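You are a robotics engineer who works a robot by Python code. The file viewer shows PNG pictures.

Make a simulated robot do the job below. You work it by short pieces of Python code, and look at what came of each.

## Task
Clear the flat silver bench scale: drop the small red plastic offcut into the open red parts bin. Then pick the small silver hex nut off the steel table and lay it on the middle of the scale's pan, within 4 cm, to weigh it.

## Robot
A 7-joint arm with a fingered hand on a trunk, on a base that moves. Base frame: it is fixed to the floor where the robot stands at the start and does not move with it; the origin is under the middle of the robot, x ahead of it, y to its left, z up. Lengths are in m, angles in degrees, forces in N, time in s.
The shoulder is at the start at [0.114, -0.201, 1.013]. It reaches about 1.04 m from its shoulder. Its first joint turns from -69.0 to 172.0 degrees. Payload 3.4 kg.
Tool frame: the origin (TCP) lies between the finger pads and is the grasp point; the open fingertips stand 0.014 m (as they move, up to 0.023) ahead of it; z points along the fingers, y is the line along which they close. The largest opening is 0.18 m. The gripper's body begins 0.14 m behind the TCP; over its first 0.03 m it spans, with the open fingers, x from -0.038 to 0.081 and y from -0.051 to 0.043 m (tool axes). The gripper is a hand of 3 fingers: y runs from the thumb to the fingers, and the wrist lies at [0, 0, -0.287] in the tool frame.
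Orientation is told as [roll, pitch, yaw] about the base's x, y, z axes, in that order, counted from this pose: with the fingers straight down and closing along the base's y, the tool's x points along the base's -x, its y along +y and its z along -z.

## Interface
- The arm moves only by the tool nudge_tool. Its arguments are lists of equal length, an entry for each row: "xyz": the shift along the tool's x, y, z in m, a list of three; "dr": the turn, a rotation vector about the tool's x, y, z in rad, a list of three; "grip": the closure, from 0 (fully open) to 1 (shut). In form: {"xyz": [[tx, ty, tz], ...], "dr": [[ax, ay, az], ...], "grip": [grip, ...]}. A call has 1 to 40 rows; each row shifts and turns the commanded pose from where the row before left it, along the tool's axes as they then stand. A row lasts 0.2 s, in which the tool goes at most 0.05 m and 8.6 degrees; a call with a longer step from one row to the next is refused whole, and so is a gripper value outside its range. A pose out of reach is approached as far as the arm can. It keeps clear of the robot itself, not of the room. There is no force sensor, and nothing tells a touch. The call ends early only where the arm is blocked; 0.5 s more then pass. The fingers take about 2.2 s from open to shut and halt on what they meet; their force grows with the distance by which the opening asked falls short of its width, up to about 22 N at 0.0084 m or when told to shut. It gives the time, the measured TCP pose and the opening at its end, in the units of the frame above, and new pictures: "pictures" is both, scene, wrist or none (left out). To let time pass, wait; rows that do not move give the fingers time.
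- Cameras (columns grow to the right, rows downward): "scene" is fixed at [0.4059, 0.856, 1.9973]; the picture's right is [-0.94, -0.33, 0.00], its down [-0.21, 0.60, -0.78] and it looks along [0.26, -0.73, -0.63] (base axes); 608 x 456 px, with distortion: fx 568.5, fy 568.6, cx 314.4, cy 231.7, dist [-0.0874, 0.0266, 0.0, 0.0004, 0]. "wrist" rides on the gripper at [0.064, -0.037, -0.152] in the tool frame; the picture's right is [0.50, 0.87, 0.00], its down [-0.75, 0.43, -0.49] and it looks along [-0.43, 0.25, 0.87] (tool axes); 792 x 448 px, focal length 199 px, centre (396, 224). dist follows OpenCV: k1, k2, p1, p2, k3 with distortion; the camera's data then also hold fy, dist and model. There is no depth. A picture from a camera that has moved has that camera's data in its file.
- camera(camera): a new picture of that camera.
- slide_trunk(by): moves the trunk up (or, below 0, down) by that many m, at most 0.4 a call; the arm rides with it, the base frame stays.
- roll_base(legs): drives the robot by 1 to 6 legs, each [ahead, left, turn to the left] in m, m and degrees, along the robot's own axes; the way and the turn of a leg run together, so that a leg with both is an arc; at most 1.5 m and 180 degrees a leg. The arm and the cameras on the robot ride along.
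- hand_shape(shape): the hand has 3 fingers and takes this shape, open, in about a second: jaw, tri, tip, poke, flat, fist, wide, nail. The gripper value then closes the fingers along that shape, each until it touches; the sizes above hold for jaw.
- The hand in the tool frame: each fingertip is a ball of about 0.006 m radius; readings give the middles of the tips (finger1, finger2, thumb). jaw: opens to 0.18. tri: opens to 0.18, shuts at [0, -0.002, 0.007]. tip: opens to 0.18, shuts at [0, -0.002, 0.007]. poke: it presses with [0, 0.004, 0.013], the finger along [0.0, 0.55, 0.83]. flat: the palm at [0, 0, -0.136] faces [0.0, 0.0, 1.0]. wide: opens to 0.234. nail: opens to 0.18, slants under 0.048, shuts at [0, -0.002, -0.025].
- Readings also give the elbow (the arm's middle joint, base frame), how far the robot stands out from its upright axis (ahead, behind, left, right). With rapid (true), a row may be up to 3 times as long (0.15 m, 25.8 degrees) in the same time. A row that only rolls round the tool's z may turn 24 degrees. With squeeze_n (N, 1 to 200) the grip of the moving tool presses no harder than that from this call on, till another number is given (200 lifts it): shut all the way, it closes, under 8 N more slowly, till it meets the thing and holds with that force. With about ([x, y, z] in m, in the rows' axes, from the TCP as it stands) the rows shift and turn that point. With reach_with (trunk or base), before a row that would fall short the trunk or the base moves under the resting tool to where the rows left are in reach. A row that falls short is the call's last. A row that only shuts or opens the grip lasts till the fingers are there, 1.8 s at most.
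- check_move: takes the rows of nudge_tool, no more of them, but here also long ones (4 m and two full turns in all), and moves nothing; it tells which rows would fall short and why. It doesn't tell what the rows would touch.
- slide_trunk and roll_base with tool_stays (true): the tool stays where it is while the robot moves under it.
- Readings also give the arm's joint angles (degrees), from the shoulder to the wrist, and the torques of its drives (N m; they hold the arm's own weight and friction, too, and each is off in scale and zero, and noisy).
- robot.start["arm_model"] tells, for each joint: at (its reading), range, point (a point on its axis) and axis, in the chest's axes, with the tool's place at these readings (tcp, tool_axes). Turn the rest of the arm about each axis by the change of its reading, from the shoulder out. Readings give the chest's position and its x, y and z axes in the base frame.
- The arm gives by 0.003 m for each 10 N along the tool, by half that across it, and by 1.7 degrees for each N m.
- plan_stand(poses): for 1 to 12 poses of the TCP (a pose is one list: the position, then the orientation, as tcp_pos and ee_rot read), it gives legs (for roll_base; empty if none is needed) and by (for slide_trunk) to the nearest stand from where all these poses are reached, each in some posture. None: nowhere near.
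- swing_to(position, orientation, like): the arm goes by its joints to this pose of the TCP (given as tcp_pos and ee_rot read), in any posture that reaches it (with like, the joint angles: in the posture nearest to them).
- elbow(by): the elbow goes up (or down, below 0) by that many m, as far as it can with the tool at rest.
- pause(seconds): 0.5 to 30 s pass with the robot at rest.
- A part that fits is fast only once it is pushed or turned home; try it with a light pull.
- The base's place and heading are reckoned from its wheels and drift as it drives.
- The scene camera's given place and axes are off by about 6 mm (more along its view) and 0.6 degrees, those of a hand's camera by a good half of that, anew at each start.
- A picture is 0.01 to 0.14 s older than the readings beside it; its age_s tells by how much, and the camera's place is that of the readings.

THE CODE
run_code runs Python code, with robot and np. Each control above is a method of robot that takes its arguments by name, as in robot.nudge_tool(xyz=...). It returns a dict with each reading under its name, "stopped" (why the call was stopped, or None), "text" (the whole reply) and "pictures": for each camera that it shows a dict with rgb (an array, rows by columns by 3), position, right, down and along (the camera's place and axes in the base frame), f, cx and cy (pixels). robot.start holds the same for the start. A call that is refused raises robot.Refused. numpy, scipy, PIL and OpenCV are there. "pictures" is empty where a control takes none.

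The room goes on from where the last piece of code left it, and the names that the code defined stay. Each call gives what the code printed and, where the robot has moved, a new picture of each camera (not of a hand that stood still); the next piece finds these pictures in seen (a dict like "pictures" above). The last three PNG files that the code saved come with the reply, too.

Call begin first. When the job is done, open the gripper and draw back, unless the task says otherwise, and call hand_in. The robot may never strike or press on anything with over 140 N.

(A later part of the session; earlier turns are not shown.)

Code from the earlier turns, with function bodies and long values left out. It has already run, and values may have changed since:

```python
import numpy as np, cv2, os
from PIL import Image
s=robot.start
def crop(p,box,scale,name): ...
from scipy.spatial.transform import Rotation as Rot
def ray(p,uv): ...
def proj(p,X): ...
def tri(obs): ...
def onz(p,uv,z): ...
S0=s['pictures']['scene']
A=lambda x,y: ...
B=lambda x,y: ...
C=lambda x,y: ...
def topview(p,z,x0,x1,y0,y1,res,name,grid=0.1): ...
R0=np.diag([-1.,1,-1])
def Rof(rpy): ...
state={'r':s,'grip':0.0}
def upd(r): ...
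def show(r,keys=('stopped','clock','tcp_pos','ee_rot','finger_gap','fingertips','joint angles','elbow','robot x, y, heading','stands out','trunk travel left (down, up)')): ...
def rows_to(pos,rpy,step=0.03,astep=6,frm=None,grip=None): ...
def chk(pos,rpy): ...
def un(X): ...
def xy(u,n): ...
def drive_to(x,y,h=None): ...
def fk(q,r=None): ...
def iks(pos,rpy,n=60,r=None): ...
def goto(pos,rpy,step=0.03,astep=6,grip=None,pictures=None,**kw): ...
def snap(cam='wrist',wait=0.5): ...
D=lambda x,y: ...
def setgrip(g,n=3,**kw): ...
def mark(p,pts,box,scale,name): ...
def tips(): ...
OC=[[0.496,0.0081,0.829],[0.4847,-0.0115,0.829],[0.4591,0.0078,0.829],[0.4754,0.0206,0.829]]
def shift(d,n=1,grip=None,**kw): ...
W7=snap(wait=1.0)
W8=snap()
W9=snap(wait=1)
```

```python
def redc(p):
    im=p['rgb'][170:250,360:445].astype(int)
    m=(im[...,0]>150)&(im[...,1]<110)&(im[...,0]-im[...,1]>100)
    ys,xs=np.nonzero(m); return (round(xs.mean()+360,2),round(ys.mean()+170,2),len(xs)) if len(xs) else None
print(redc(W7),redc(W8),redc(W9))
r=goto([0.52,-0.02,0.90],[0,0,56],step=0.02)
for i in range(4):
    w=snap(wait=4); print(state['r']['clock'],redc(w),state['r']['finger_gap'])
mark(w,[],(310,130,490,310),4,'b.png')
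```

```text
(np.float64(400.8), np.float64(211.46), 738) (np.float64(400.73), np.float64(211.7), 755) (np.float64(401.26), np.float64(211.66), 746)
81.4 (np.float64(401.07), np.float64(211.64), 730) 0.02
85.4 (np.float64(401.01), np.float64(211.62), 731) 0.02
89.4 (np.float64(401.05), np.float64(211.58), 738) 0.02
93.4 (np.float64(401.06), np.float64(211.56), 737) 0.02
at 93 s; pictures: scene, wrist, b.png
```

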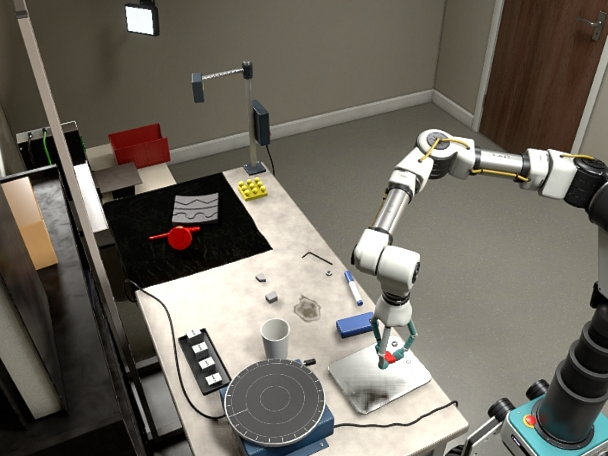

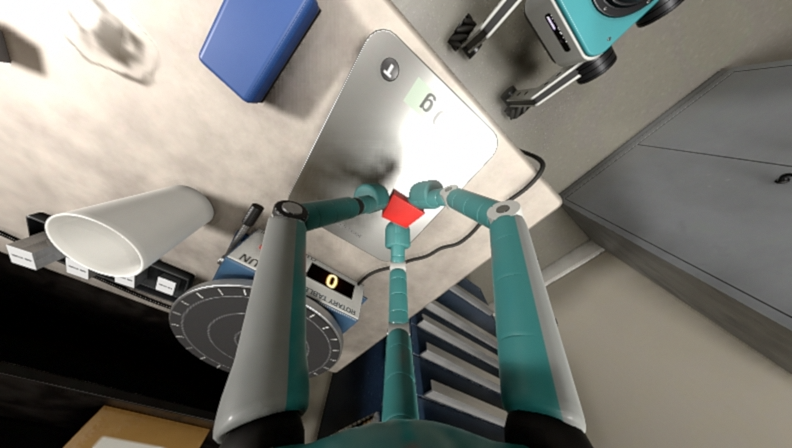

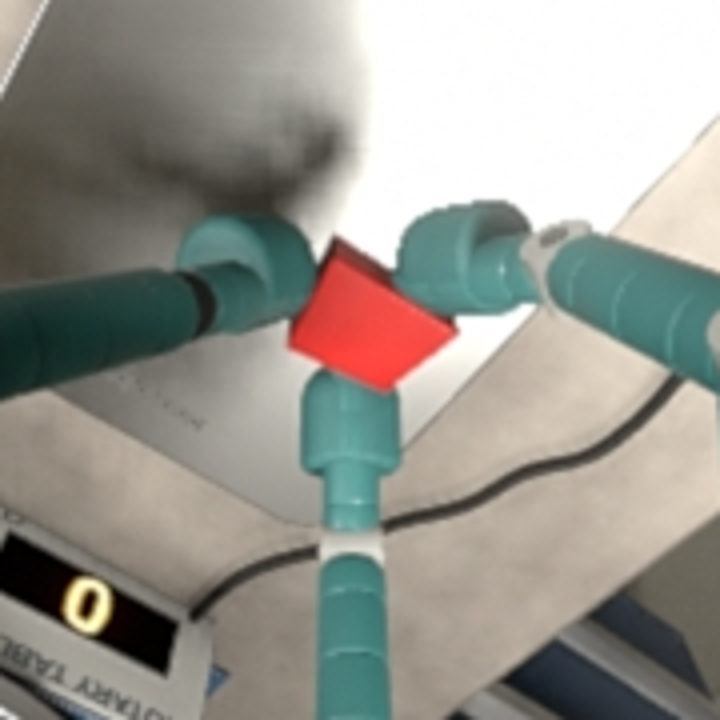

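```python
r=shift([0,0,0.15],6)
cp=xy(0.30,-0.06)
chk([*cp,1.08],[0,0,56])
r=goto([*cp,1.08],[0,0,56],step=0.025); show(r)
r=drive_to(*xy(0.03,-0.72)); 
r=drive_to(*xy(0.80,-0.72)); show(r)
Wb0=snap(); print(redc(Wb0))
```

```text
every row is in reach
fingertips at the last pose, as now bent (base frame): [[0.461, -0.228, 1.074], [0.477, -0.204, 1.074], [0.489, -0.229, 1.073]]
  stopped None
  clock 97.4
  tcp_pos [0.4773, -0.2197, 1.0811]
  ee_rot [0.1, 0.1, 56.1]
  finger_gap 0.02
  fingertips [[0.015, 0.0091, 0.0065], [-0.0141, 0.0094, 0.0074], [-0.0006, -0.0145, 0.0074]]
  joint angles [125.6, 63.8, -107.2, 108.5, -73.0, 97.3, 123.3]
  elbow [0.5038, -0.5691, 1.3201]
  robot x, y, heading [-0.0203, -0.3487, 45.7]
  stands out [0.537, 0.278, 0.267, 0.618]
  trunk travel left (down, up) [-0.324, 0.218]
  stopped None
  clock 104.3
  tcp_pos [0.8811, -0.9353, 1.0823]
  ee_rot [-0.2, 0.2, 55.3]
  finger_gap 0.0203
  fingertips [[0.015, 0.0091, 0.0065], [-0.0141, 0.0094, 0.0074], [-0.0006, -0.0145, 0.0074]]
  joint angles [125.6, 63.5, -107.2, 108.5, -73.0, 97.4, 123.4]
  elbow [0.9024, -1.2849, 1.3209]
  robot x, y, heading [0.3816, -1.0557, 44.9]
  stands out [0.537, 0.285, 0.266, 0.612]
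  trunk travel left (down, up) [-0.326, 0.216]
(np.float64(401.09), np.float64(210.83), 807)
at 105 s; pictures: scene, wrist
```

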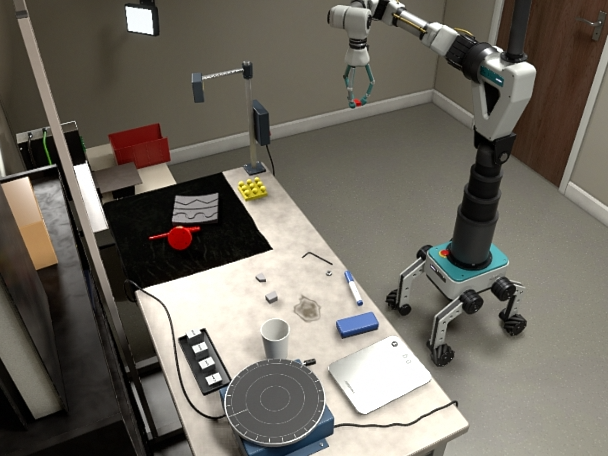

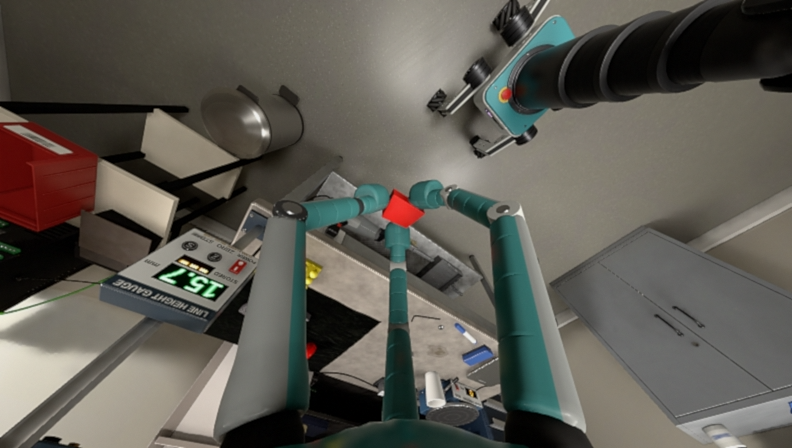

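```python
r=drive_to(*xy(1.50,-0.72),45.7); show(r)
Wb1=snap(); Sb1=snap('scene',0); print(redc(Wb1))
Image.fromarray(Wb1['rgb']).resize((1584,896),Image.BICUBIC).save('a.png')
```

```text
stopped None
  clock 109.1
  tcp_pos [1.3714, -1.4014, 1.082]
  ee_rot [0.0, 0.2, 56.5]
  finger_gap 0.0203
  fingertips [[0.015, 0.0091, 0.0065], [-0.0141, 0.0094, 0.0074], [-0.0006, -0.0145, 0.0074]]
  joint angles [125.5, 63.5, -107.2, 108.4, -72.9, 97.4, 123.5]
  elbow [1.3993, -1.7486, 1.3169]
  robot x, y, heading [0.8704, -1.5322, 46.4]
  stands out [0.538, 0.283, 0.266, 0.617]
  trunk travel left (down, up) [-0.326, 0.216]
(np.float64(408.2), np.float64(216.72), 261)
at 110 s; pictures: scene, wrist, a.png
```

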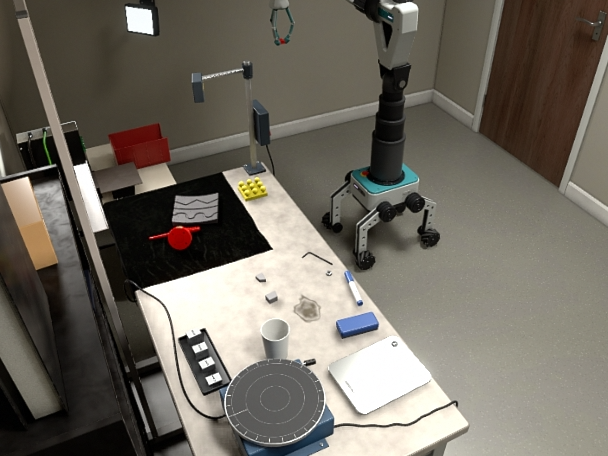

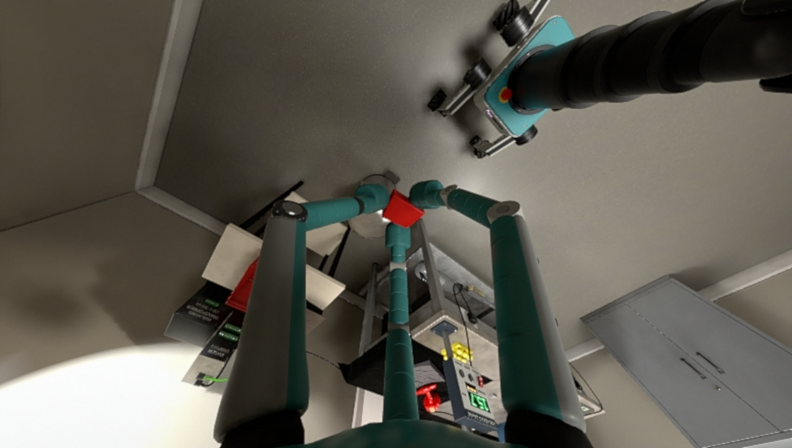

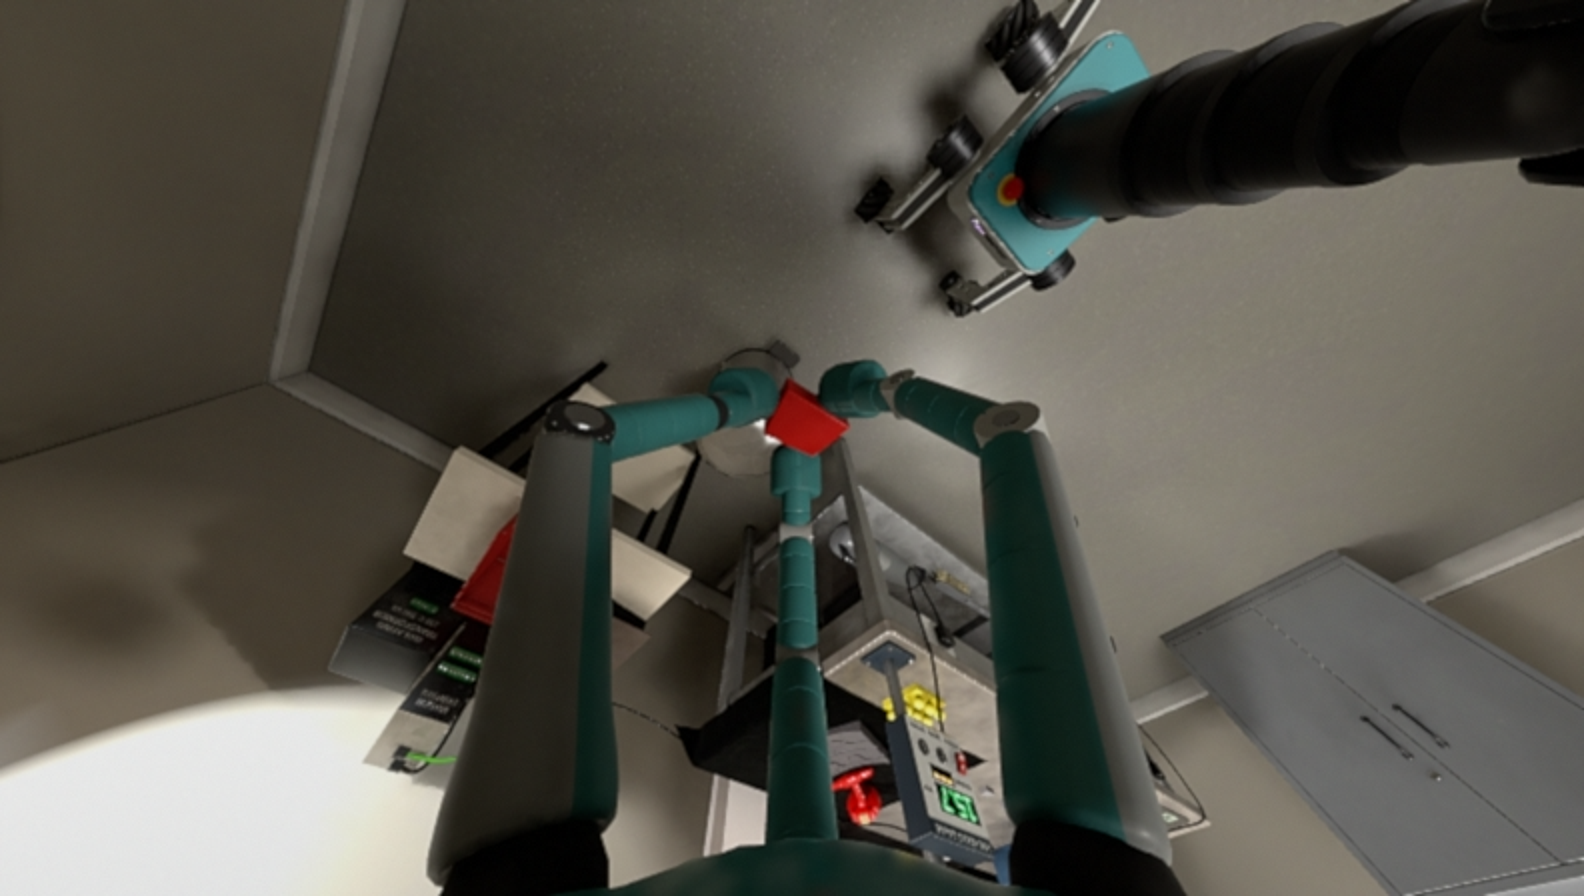

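```python
p=state['r']['tcp_pos']
r=goto([p[0]+0.06,p[1]+0.06,1.1],[0,0,105],astep=5); Wb2=snap(); show(state['r'])
Image.fromarray(Wb2['rgb']).resize((1584,896),Image.BICUBIC).save('a.png')
crop(Wb0,(0,60,330,340),4,'b.png')
crop(S0,(60,100,220,220),7,'c.png')
```

```text
stopped None
  clock 112.5
  tcp_pos [1.4329, -1.343, 1.0982]
  ee_rot [-0.1, -0.1, 104.9]
  finger_gap 0.0203
  fingertips [[0.015, 0.0091, 0.0065], [-0.0141, 0.0094, 0.0074], [-0.0006, -0.0145, 0.0074]]
  joint angles [119.9, 55.1, -103.3, 91.5, -74.9, 98.7, 67.0]
  elbow [1.408, -1.6917, 1.3278]
  robot x, y, heading [0.8703, -1.5319, 46.4]
  stands out [0.613, 0.282, 0.266, 0.583]
  trunk travel left (down, up) [-0.326, 0.216]
at 112 s; pictures: scene, wrist, a.png, b.png, c.png
```

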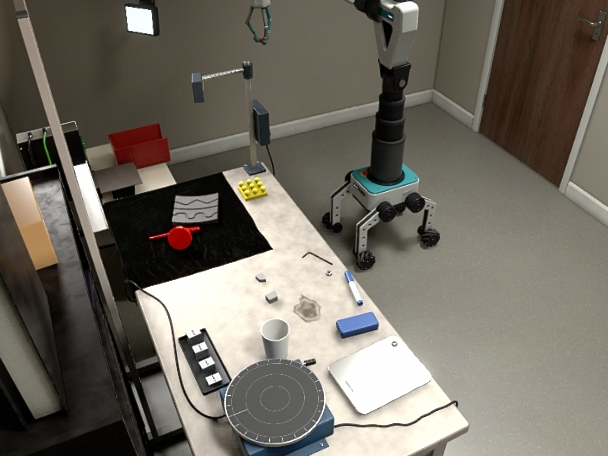

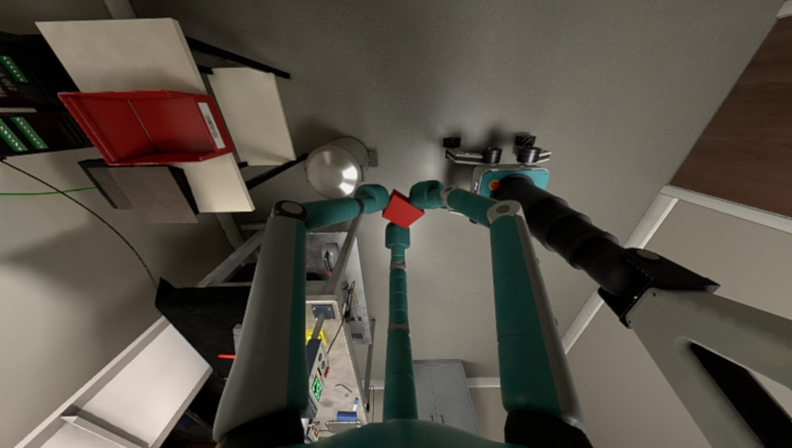

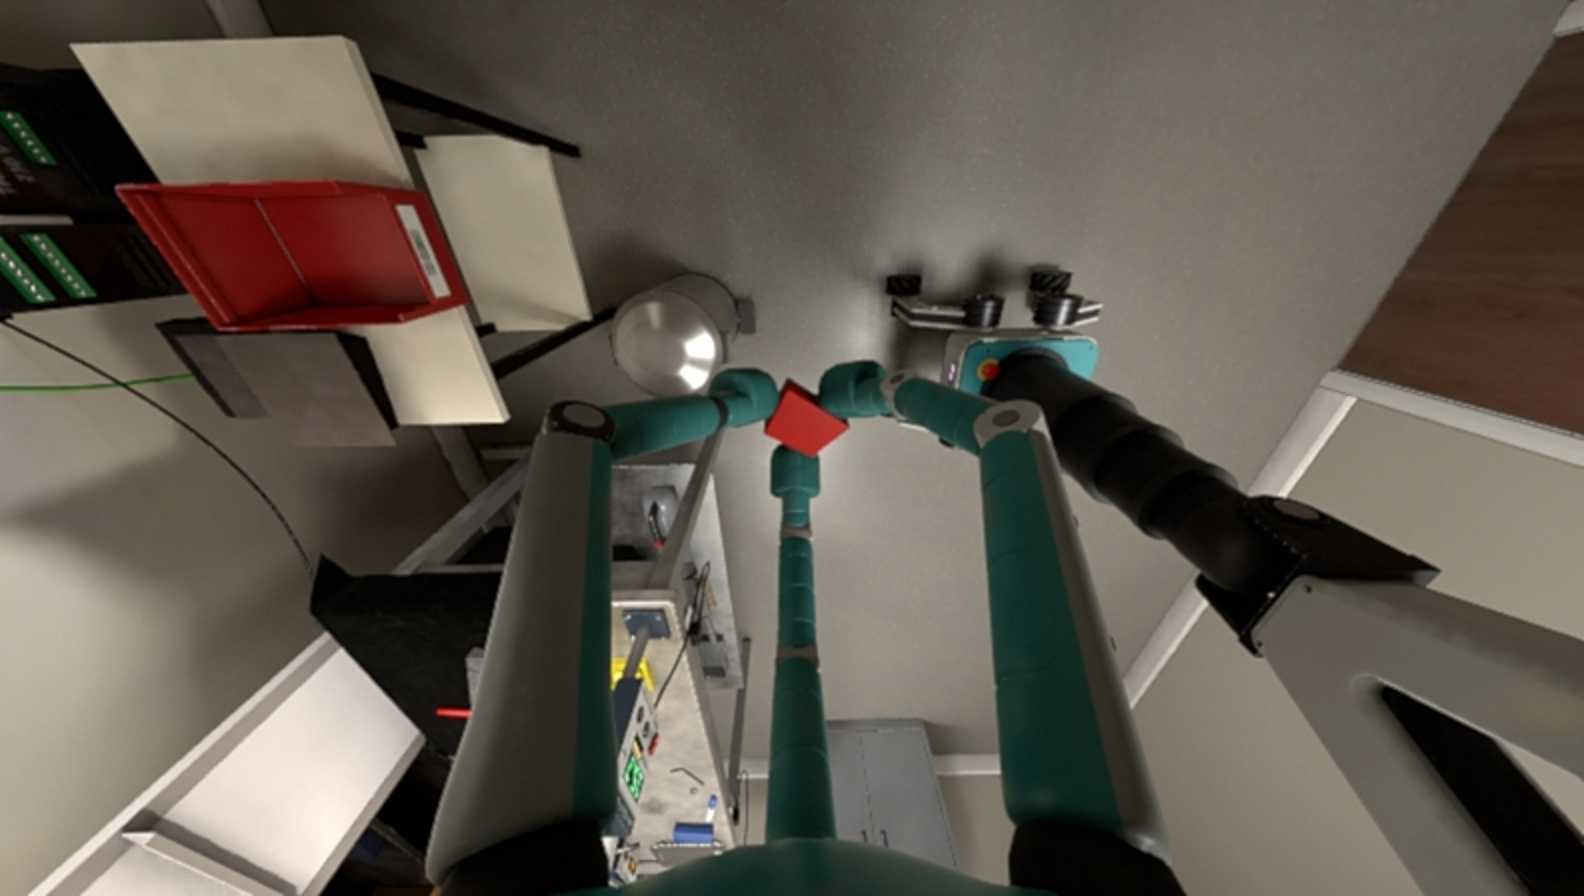

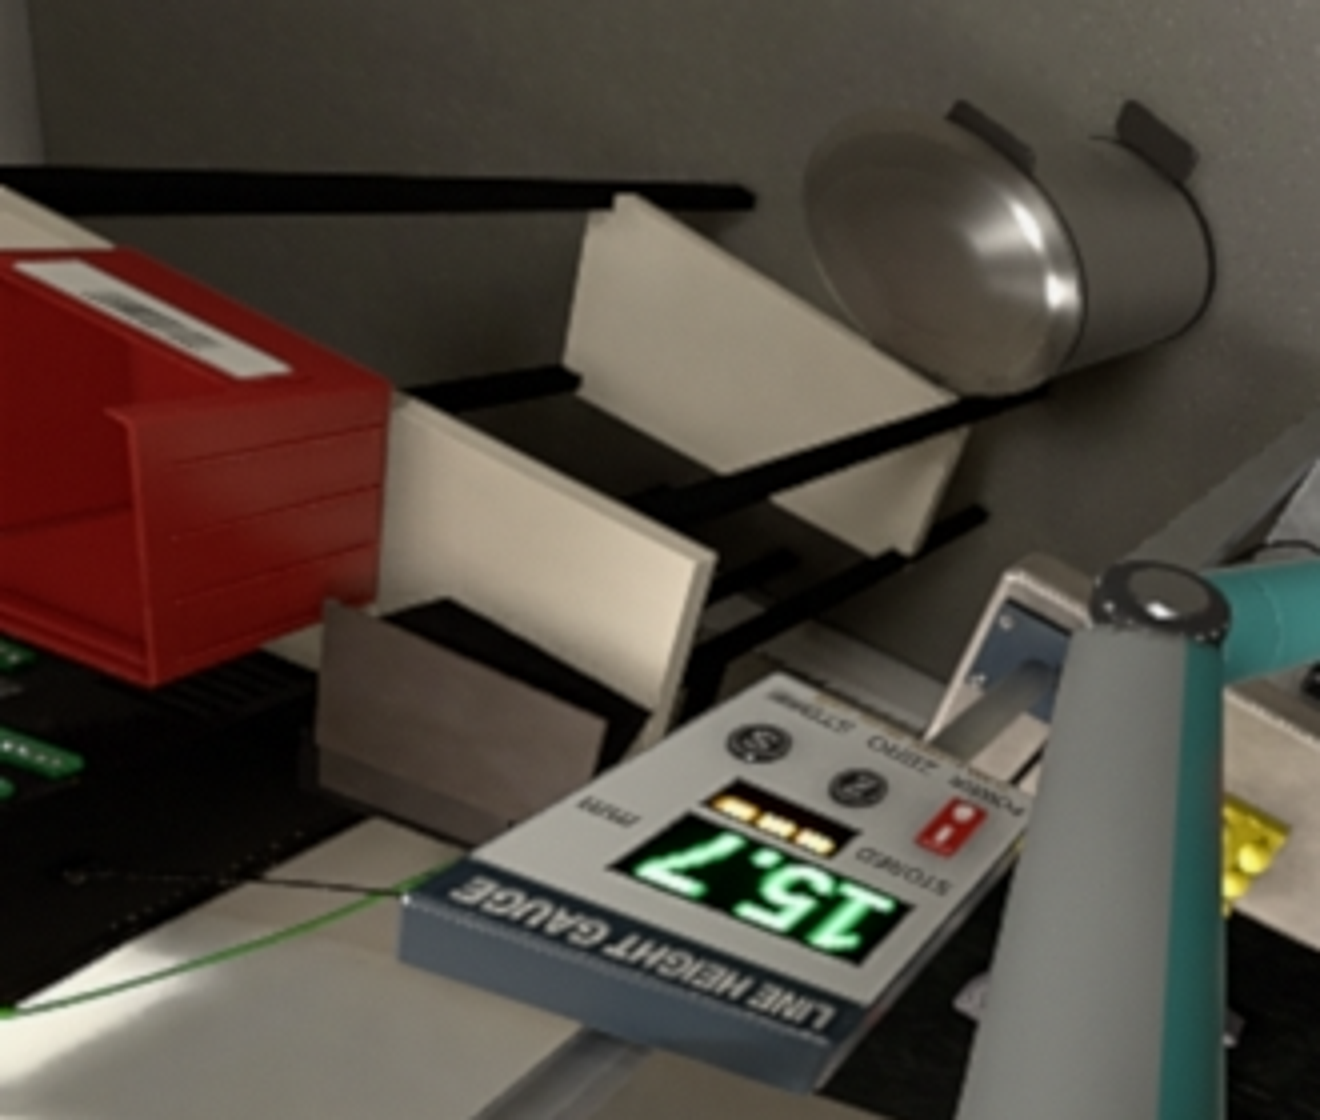

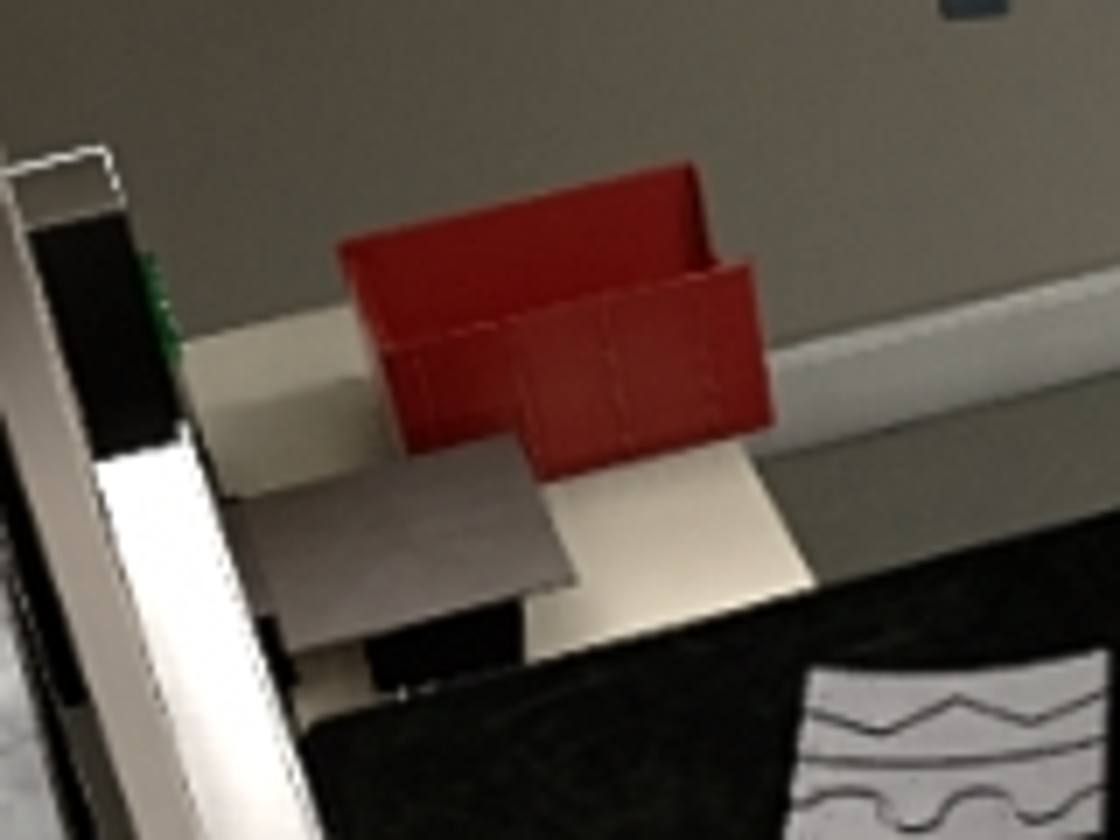

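```python
E=lambda x,y:(60+x/7-.5,100+y/7-.5); H=lambda x,y:(x/2-.5,y/2-.5); F=lambda x,y:(x/4-.5,60+y/4-.5)
for n,a,b in [('backfar',(337,245),(116,186)),('backnear',(385,350),(215,329)),('frontfar',(693,162),(330,181)),('frontnear',(752,262),(402,322)),('botfront',(775,425),(467,303))]:
    X,e=tri([(S0,E(*a)),(Wb2,H(*b))]); print(n,X,un(X),e)
for n,a,b in [('backnear',(152,686),(215,329)),('frontnear',(105,411),(402,322)),('bot',(390,382),(467,303)),('cart corner',(700,560),(502,422)),('pedal',(1160,135),(746,316)),('leg',(755,200),(580,153))]:
    X,e=tri([(Wb0,F(*a)),(Wb2,H(*b))]); print(n,X,un(X),e)
print('tablecorner',un(onz(Wb2,H(672,598),0.8)),'pedal',un(onz(Wb2,H(755,316),0.02)))
print(un(state['r']['robot x, y, heading']),un(state['r']['tcp_pos']),un(state['r']['elbow']))
```

```text
backfar [ 2.0076 -0.9217  0.7555] [1.882 0.509] [0.0, 0.0]
backnear [ 1.9017 -0.8211  0.7572] [1.736 0.507] [0.002, 0.002]
frontfar [ 1.8466 -1.0866  0.7586] [1.882 0.279] [0.0018, 0.0018]
frontnear [ 1.7444 -0.9889  0.7556] [1.741 0.277] [0.0024, 0.0024]
botfront [ 1.7488 -0.9866  0.6363] [1.742 0.282] [0.0035, 0.0035]
backnear [ 1.914  -0.8061  0.7457] [1.734 0.526] [0.0003, 0.0003]
frontnear [ 1.7493 -0.9837  0.7509] [1.74  0.284] [0.0001, 0.0001]
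bot [ 1.758  -0.9763  0.622 ] [1.741 0.296] [0.0012, 0.0012]
cart corner [ 1.6322 -0.8202  0.6154] [1.542 0.319] [0.0036, 0.0036]
pedal [ 1.4113 -1.1316  0.0238] [ 1.602 -0.058] [0.0089, 0.0089]
leg [ 1.9819 -1.1184 -0.0054] [2.001 0.351] [0.0017, 0.0017]
tablecorner [1.305 0.013] pedal [ 1.599 -0.075]
[ 1.495 -0.722] [ 1.765 -0.194] [ 1.991 -0.461]
at 112 s; pictures: none, as the robot has not moved
```

```python
o,v=ray(S0,(141,20))
for t in (2.0,2.4,2.8,3.0,3.2): X=o+v*t; print(t,un(X),X[2].round(2))
BC=xy(1.81,0.39)
print(BC)
print(robot.plan_stand(poses=[[*BC,0.70,0,0,90],[*BC,0.9,0,0,90]])['text'])
def fake(u,n,h,low):
    c=xy(u,n); Rz=Rot.from_euler('z',h,degrees=True).as_matrix()
    if low: cp=np.array([0.099,-0.008,1.0185]); ca=np.array(s['chest axes'])
    else: cp=np.array([0.018,0,1.217]); ca=np.array([[0.998,0,-0.055],[0,1,0],[0.055,0,0.998]])
    return {'chest position':Rz@cp+[*c,0],'chest axes':(Rz@ca.T).T}
for u,n,h,low in [(1.6,-0.45,45.7,True),(2.0,-0.32,90,False),(2.0,-0.32,90,True)]:
    for z in (0.70,0.9):
        print(u,n,h,low,z); iks(np.array([*BC,z]),[0,0,105],8,fake(u,n,h,low))
```

```text
2.0 [1.375 0.355] 1.39
2.4 [1.751 0.294] 1.27
2.8 [2.128 0.233] 1.15
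3.0 [2.316 0.202] 1.09
3.2 [2.504 0.172] 1.03
[ 1.87294976 -0.95672314]
legs: [[0.45, -0.075, 0.0]]
by: -0.1
1.6 -0.45 45.7 True 0.7
23 [107.  17. -93.  25. -88.  87.  38.] [ 1.69 -1.26  1.  ]
8 [  98.  -15.   51.   27.  -53.  -96. -156.] [ 1.57 -1.15  0.97]
7 [ 102.  -16.   69.   25.  -70.  -92. -157.] [ 1.57 -1.15  0.98]
1.6 -0.45 45.7 True 0.9
5 [ 119.   -6.   31.    7.  -31. -106. -146.] [ 1.6  -1.19  1.11]
2.0 -0.32 90 False 0.7
45 [ 71.  44. -88.  51. -94.  70.  83.] [ 1.95 -1.28  1.11]
9 [  63.  -14.   65.   53.  -56.  -85. -139.] [ 1.64 -1.23  1.04]
8 [  72.  -15.   87.   51.  -76.  -75. -142.] [ 1.64 -1.21  1.08]
2.0 -0.32 90 False 0.9
30 [ 94.  51. -96.  64. -87.  85.  88.] [ 1.99 -1.29  1.22]
5 [-61. 140.  30.  66. -51.  63.  80.] [ 1.95 -1.28  1.33]
4 [ 102.  -19.  113.   64. -106.  -76. -147.] [ 1.61 -1.19  1.26]
2.0 -0.32 90 True 0.7
29 [108.  62. -93.  84. -90.  86.  97.] [ 2.04 -1.27  1.01]
18 [-38. 129.  32.  85. -65.  64.  92.] [ 2.01 -1.26  1.13]
2 [ 132.  -21.  131.   85. -117.  -62. -155.] [ 1.6  -1.14  1.14]
2.0 -0.32 90 True 0.9
17 [-22. 130.  37.  80. -59.  86.  89.] [ 2.   -1.29  1.2 ]
12 [ 133.   58. -101.   78.  -79.  103.   95.] [ 2.02 -1.27  1.1 ]
0 [ 144.  -23.  121.   80. -125.  -83. -151.] [ 1.59 -1.18  1.21]
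at 112 s; pictures: scene, wrist
```

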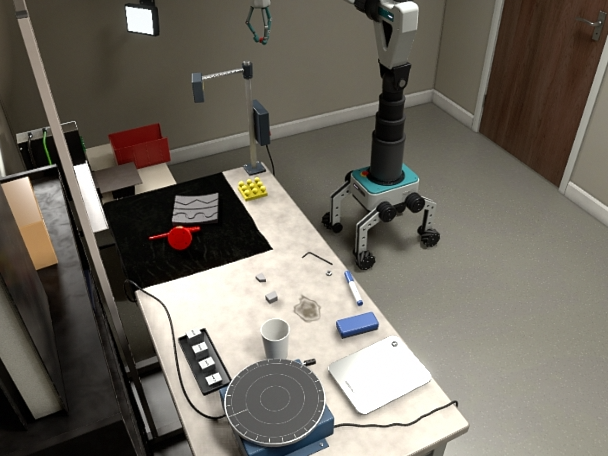

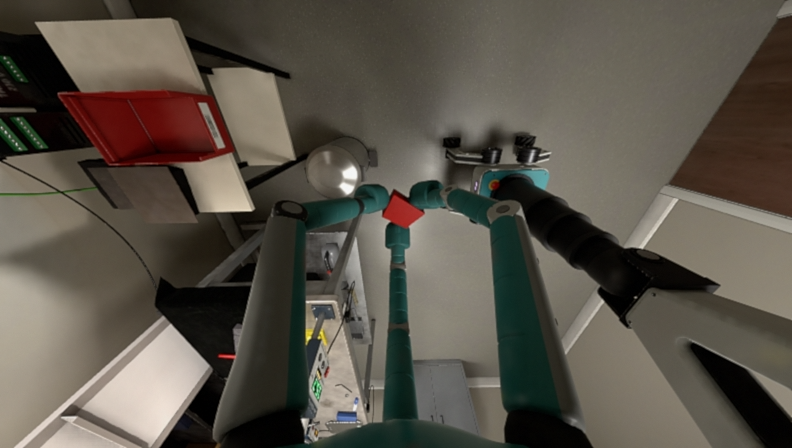

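```python
def tilt(yaw,az,ang):
    d=np.array([np.cos(np.radians(az)),np.sin(np.radians(az)),0]); ax=np.cross([0,0,-1],d)
    R=Rot.from_rotvec(ax*np.radians(ang)).as_matrix()@Rof([0,0,yaw])
    return Rot.from_matrix(R@R0).as_euler('xyz',degrees=True)
tp=[*xy(1.80,-0.16),1.0]; o_=tilt(70,30,55); print(o_)
chk(tp,o_)
r=goto(tp,o_,astep=5); Wl=snap(); show(state['r'])
mark(Wl,[o+v*t for t in np.arange(2.0,3.4,0.2)],(0,0,792,448),2,'a.png')
```

```text
[-42.5518027  -38.86642263  85.64498095]
every row is in reach
fingertips at the last pose, as now bent (base frame): [[1.478, -1.348, 0.983], [1.48, -1.325, 1.001], [1.495, -1.347, 1.005]]
  stopped None
  clock 116.1
  tcp_pos [1.4793, -1.3438, 1.0007]
  ee_rot [-42.4, -38.6, 85.9]
  finger_gap 0.0203
  fingertips [[0.015, 0.0091, 0.0065], [-0.0141, 0.0094, 0.0074], [-0.0006, -0.0145, 0.0074]]
  joint angles [111.0, 70.8, -109.2, 136.8, -142.9, 79.4, 139.1]
  elbow [1.3993, -1.7829, 1.2547]
  robot x, y, heading [0.8702, -1.5319, 46.4]
  stands out [0.58, 0.283, 0.266, 0.634]
  trunk travel left (down, up) [-0.326, 0.216]
at 116 s; pictures: scene, wrist, a.png
```

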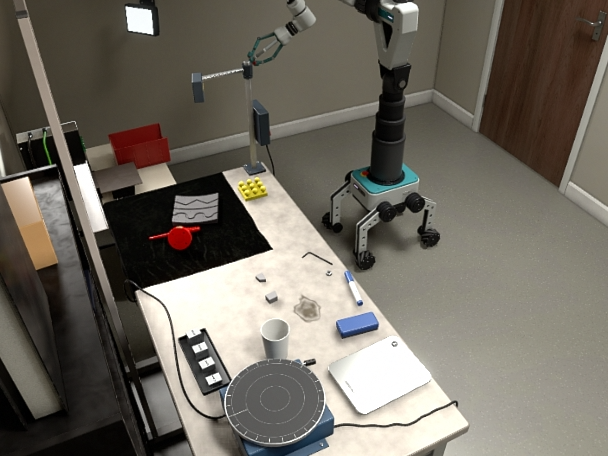

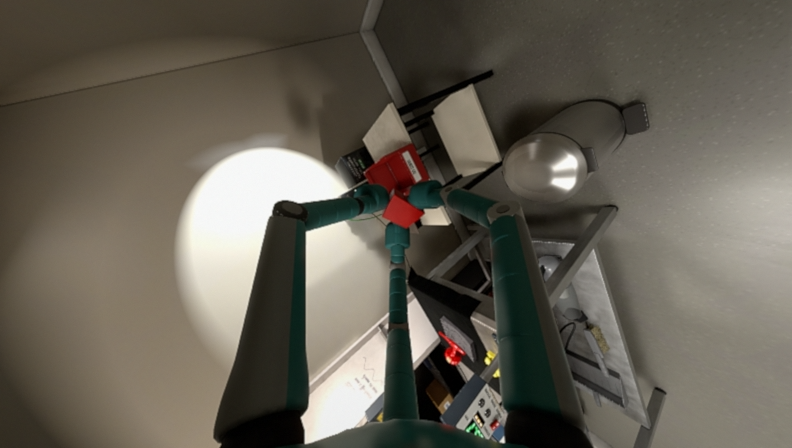

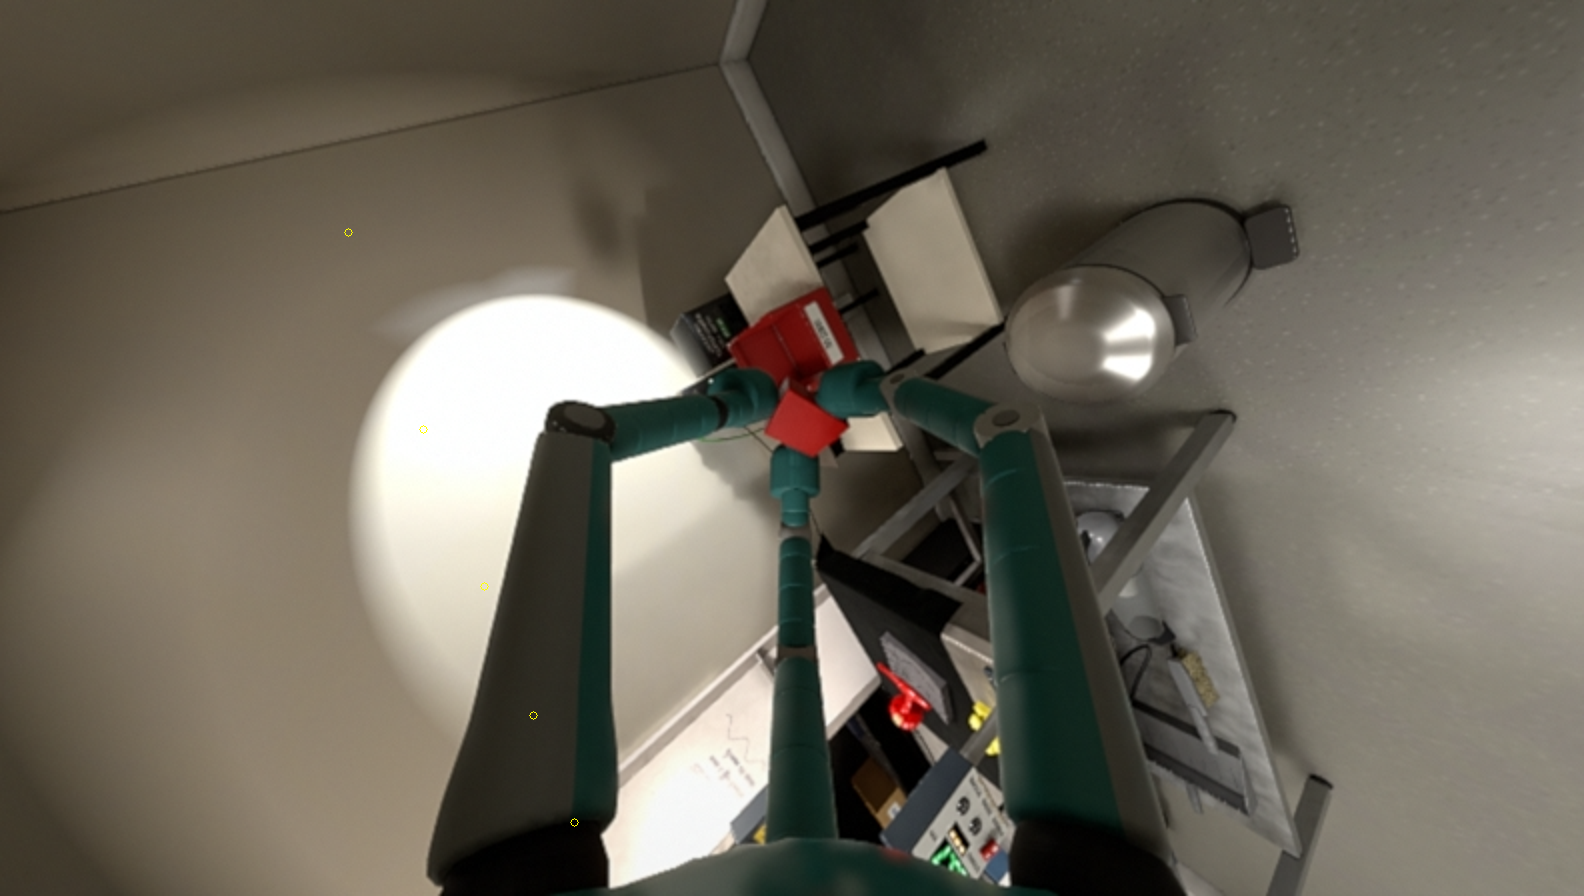

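```python
o_=tilt(45,-5,55); tp=[*xy(1.85,-0.2),1.0]
chk(tp,o_)
r=goto(tp,o_,astep=5); Wl2=snap(); show(state['r'])
mark(Wl2,[o+v*t for t in np.arange(2.0,3.6,0.2)],(0,0,792,448),2,'a.png')
crop(S0,(90,0,200,110),7,'b.png')
```

```text
every row is in reach
fingertips at the last pose, as now bent (base frame): [[1.486, -1.411, 0.983], [1.498, -1.39, 0.998], [1.501, -1.416, 1.005]]
  stopped None
  clock 118.6
  tcp_pos [1.4884, -1.4066, 0.9993]
  ee_rot [-47.7, -31.8, 59.0]
  finger_gap 0.0203
  fingertips [[0.015, 0.0091, 0.0065], [-0.0141, 0.0094, 0.0074], [-0.0006, -0.0145, 0.0074]]
  joint angles [104.8, 55.0, -106.4, 128.3, -135.6, 111.1, 158.4]
  elbow [1.4244, -1.6778, 1.2708]
  robot x, y, heading [0.8703, -1.5319, 46.4]
  stands out [0.553, 0.282, 0.266, 0.579]
  trunk travel left (down, up) [-0.335, 0.208]
at 119 s; pictures: scene, wrist, a.png, b.png
```

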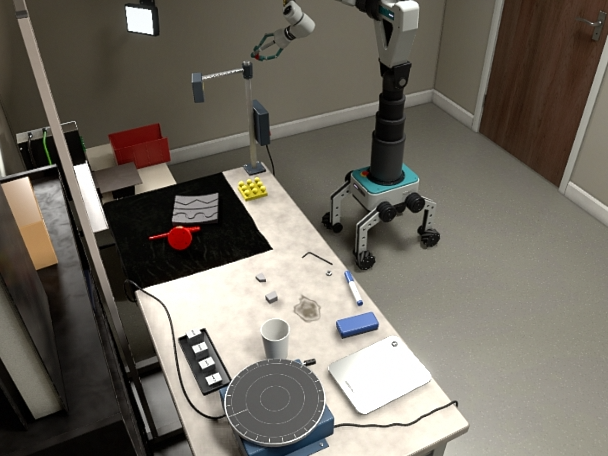

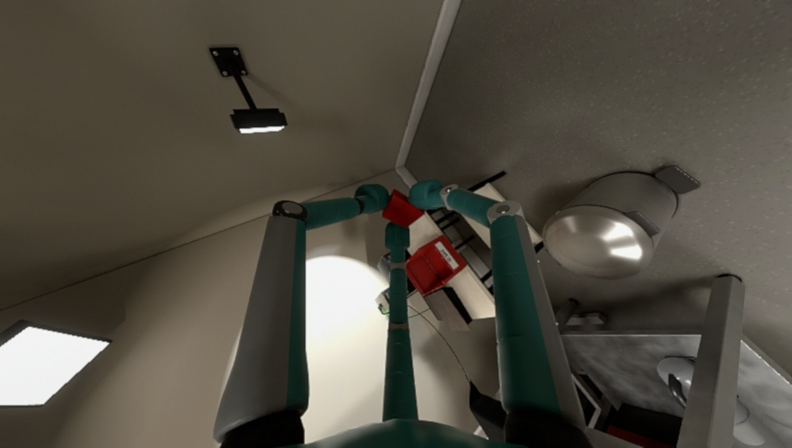

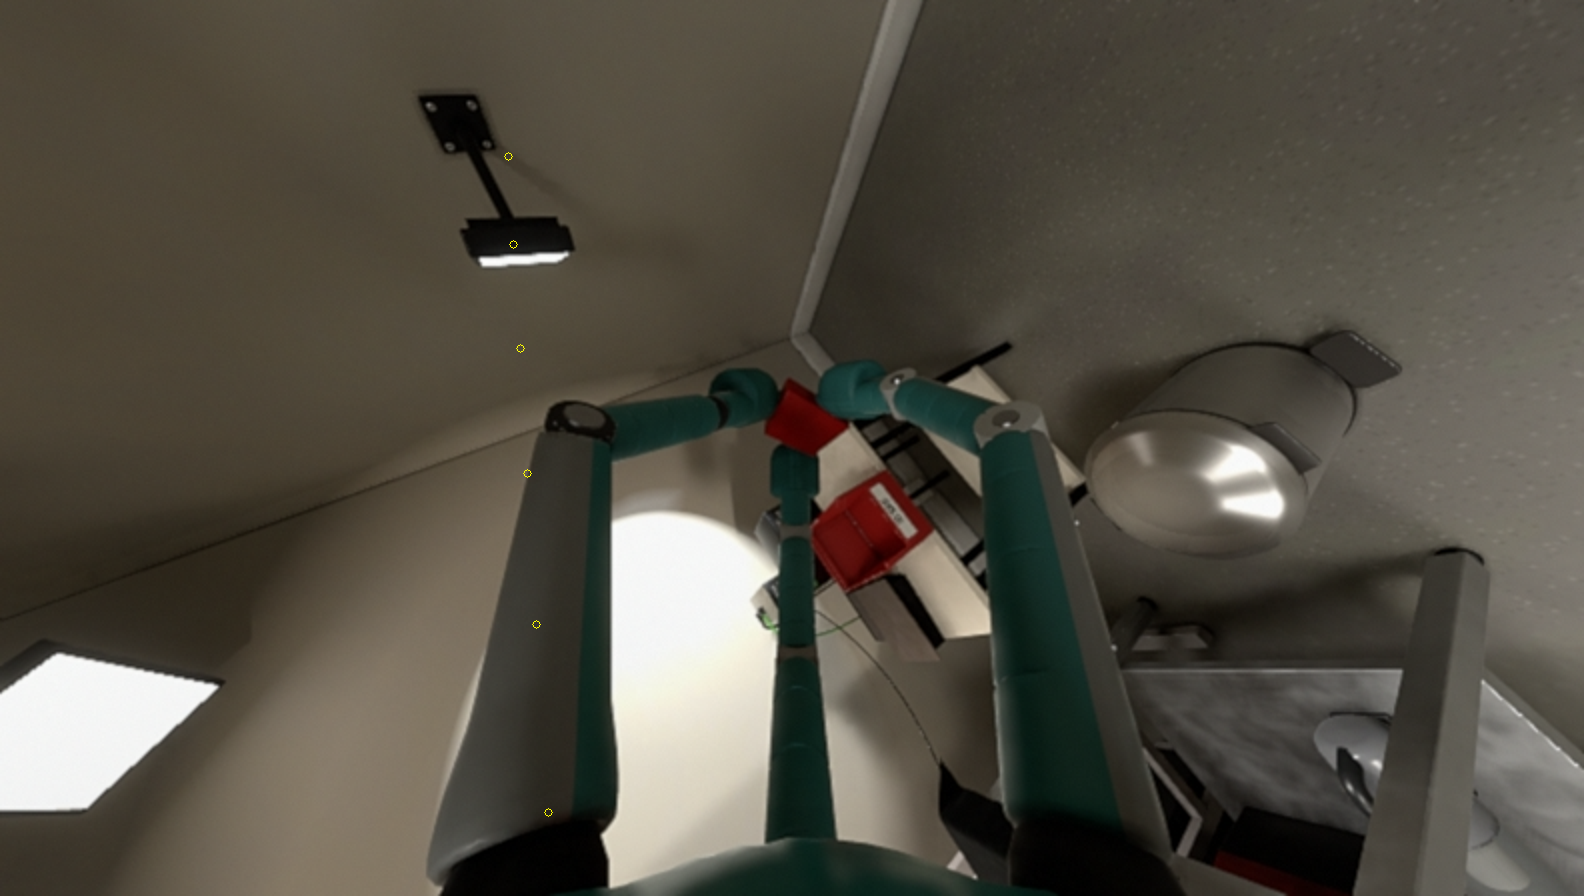

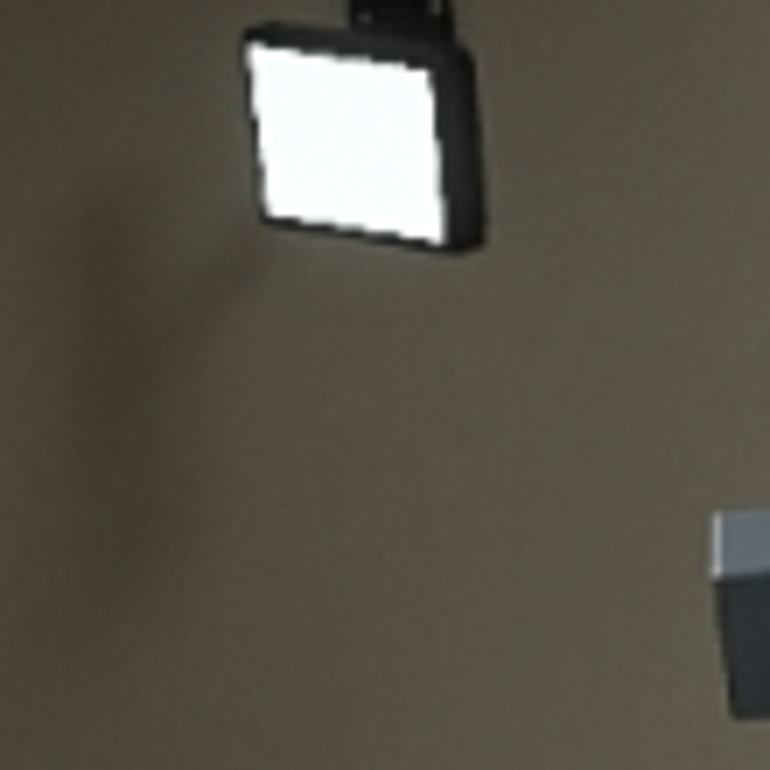

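```python
r=goto([*xy(1.75,-0.2),1.0],[0,0,60],astep=5); show(r,('joint angles','stands out'))
r=drive_to(*xy(1.80,-0.72),90.0); show(r,('robot x, y, heading','stands out'))
r=drive_to(*xy(1.98,-0.40)); show(r)
Wb3=snap()
Image.fromarray(Wb3['rgb']).resize((1584,896),Image.BICUBIC).save('a.png')
```

```text
joint angles [97.4, 57.2, -89.1, 97.0, -86.8, 94.8, 116.1]
  stands out [0.611, 0.282, 0.266, 0.586]
  robot x, y, heading [1.0922, -1.7445, 90.1]
  stands out [0.61, 0.289, 0.267, 0.584]
  stopped None
  clock 129.7
  tcp_pos [1.6871, -1.1197, 1.0026]
  ee_rot [-0.3, -0.1, 103.8]
  finger_gap 0.0203
  fingertips [[0.015, 0.0091, 0.0065], [-0.0141, 0.0094, 0.0074], [-0.0006, -0.0145, 0.0074]]
  joint angles [97.5, 57.2, -89.1, 97.0, -86.9, 94.8, 116.1]
  elbow [1.9425, -1.3743, 1.2601]
  robot x, y, heading [1.4339, -1.6383, 89.7]
  stands out [0.611, 0.285, 0.27, 0.577]
  trunk travel left (down, up) [-0.345, 0.198]
at 130 s; pictures: scene, wrist, a.png
```

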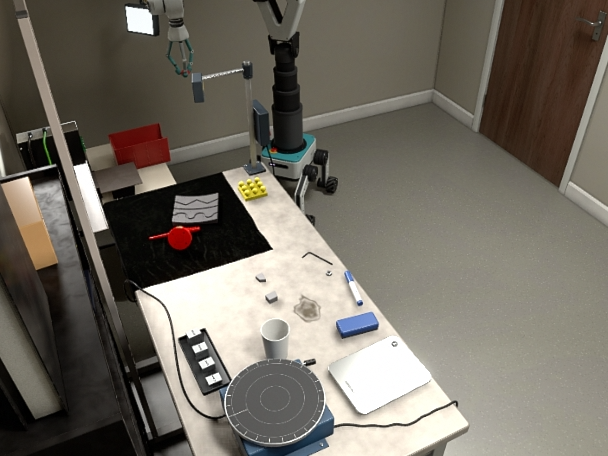

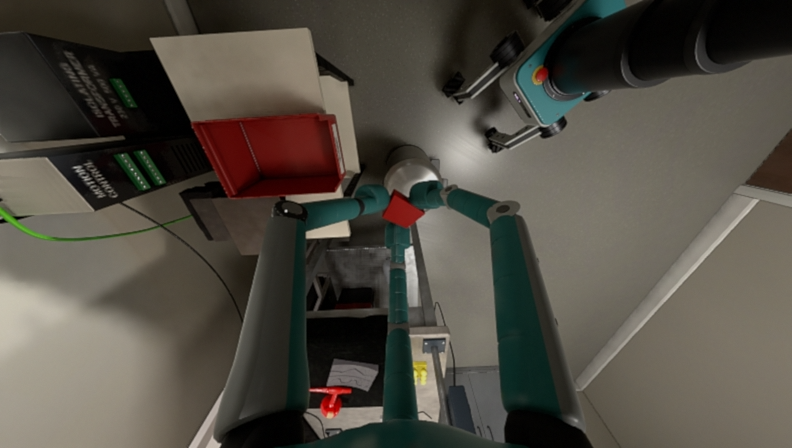

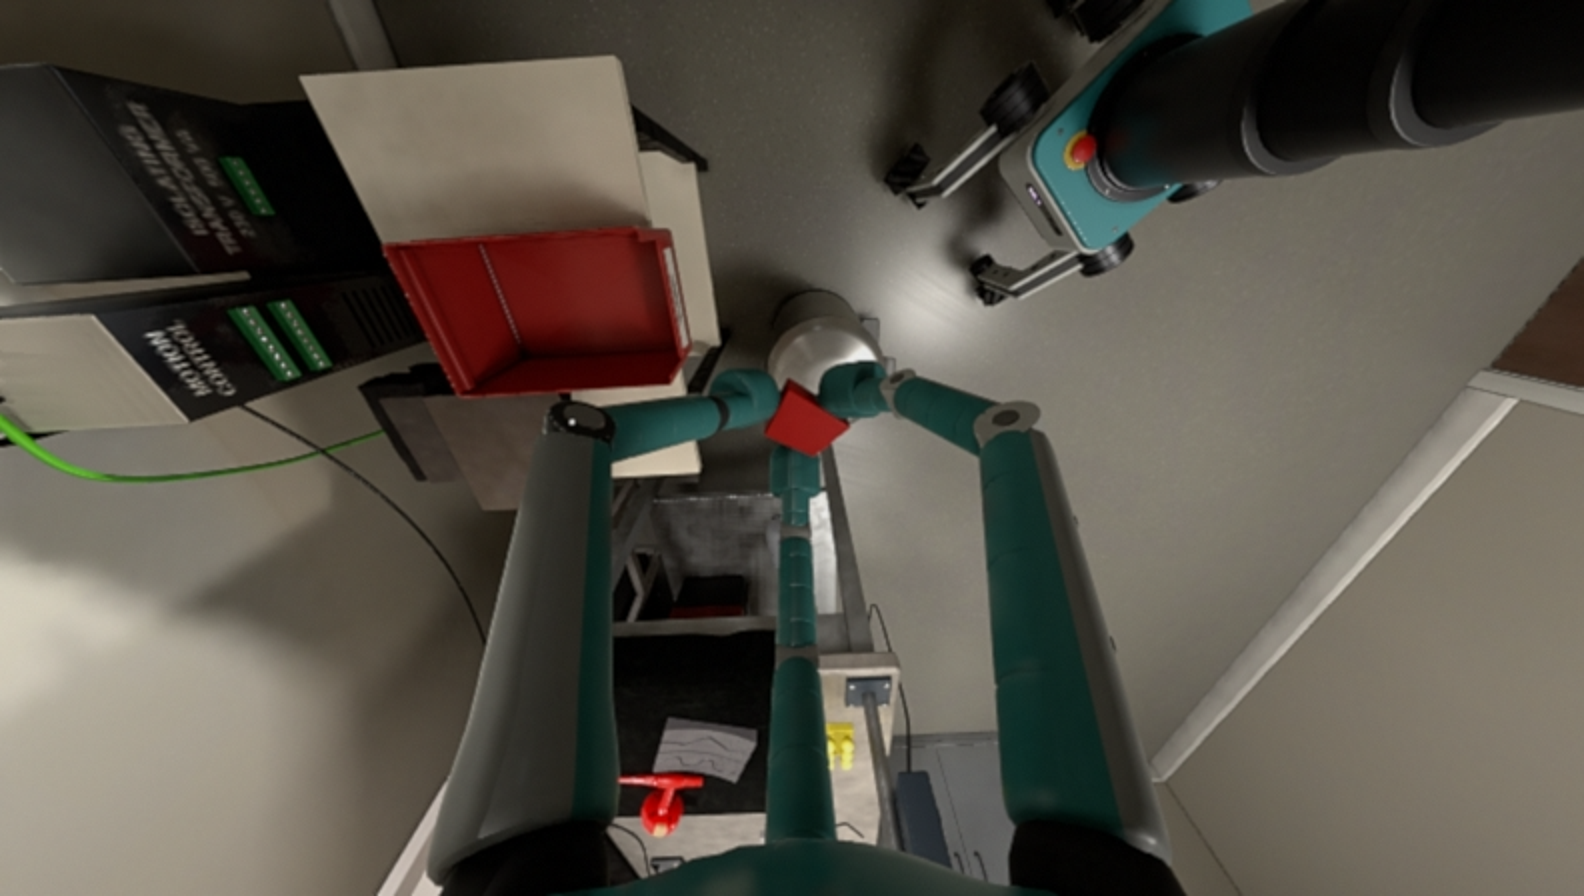

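```python
for b in [(386,245),(462,393),(668,384),(640,226)]: print(un(onz(Wb3,H(*b),0.755)))
r=drive_to(*xy(1.98,-0.30)); show(r,('stopped','robot x, y, heading'))
Wb4=snap()
chk([*BC,0.88],[0,0,105])
r=goto([*BC,0.88],[0,0,105],step=0.02); Wb5=snap(); show(state['r'])
Image.fromarray(Wb4['rgb']).resize((1584,896),Image.BICUBIC).save('a.png')
Image.fromarray(Wb5['rgb']).resize((1584,896),Image.BICUBIC).save('b.png')
```

```text
[1.867 0.508]
[1.727 0.503]
[1.729 0.284]
[1.873 0.281]
  stopped None
  robot x, y, heading [1.5072, -1.5728, 90.0]
every row is in reach
fingertips at the last pose, as now bent (base frame): [[1.852, -0.973, 0.878], [1.844, -0.946, 0.878], [1.87, -0.953, 0.878]]
  stopped None
  clock 136.6
  tcp_pos [1.8449, -0.9557, 0.8884]
  ee_rot [-1.0, 0.1, 105.1]
  finger_gap 0.0204
  fingertips [[0.015, 0.0091, 0.0065], [-0.0141, 0.0094, 0.0074], [-0.0006, -0.0145, 0.0074]]
  joint angles [88.6, 52.9, -91.2, 73.6, -92.2, 85.2, 95.8]
  elbow [1.9977, -1.2827, 1.2113]
  robot x, y, heading [1.5129, -1.5725, 90.1]
  stands out [0.68, 0.284, 0.271, 0.56]
  trunk travel left (down, up) [-0.337, 0.206]
at 137 s; pictures: scene, wrist, a.png, b.png
```

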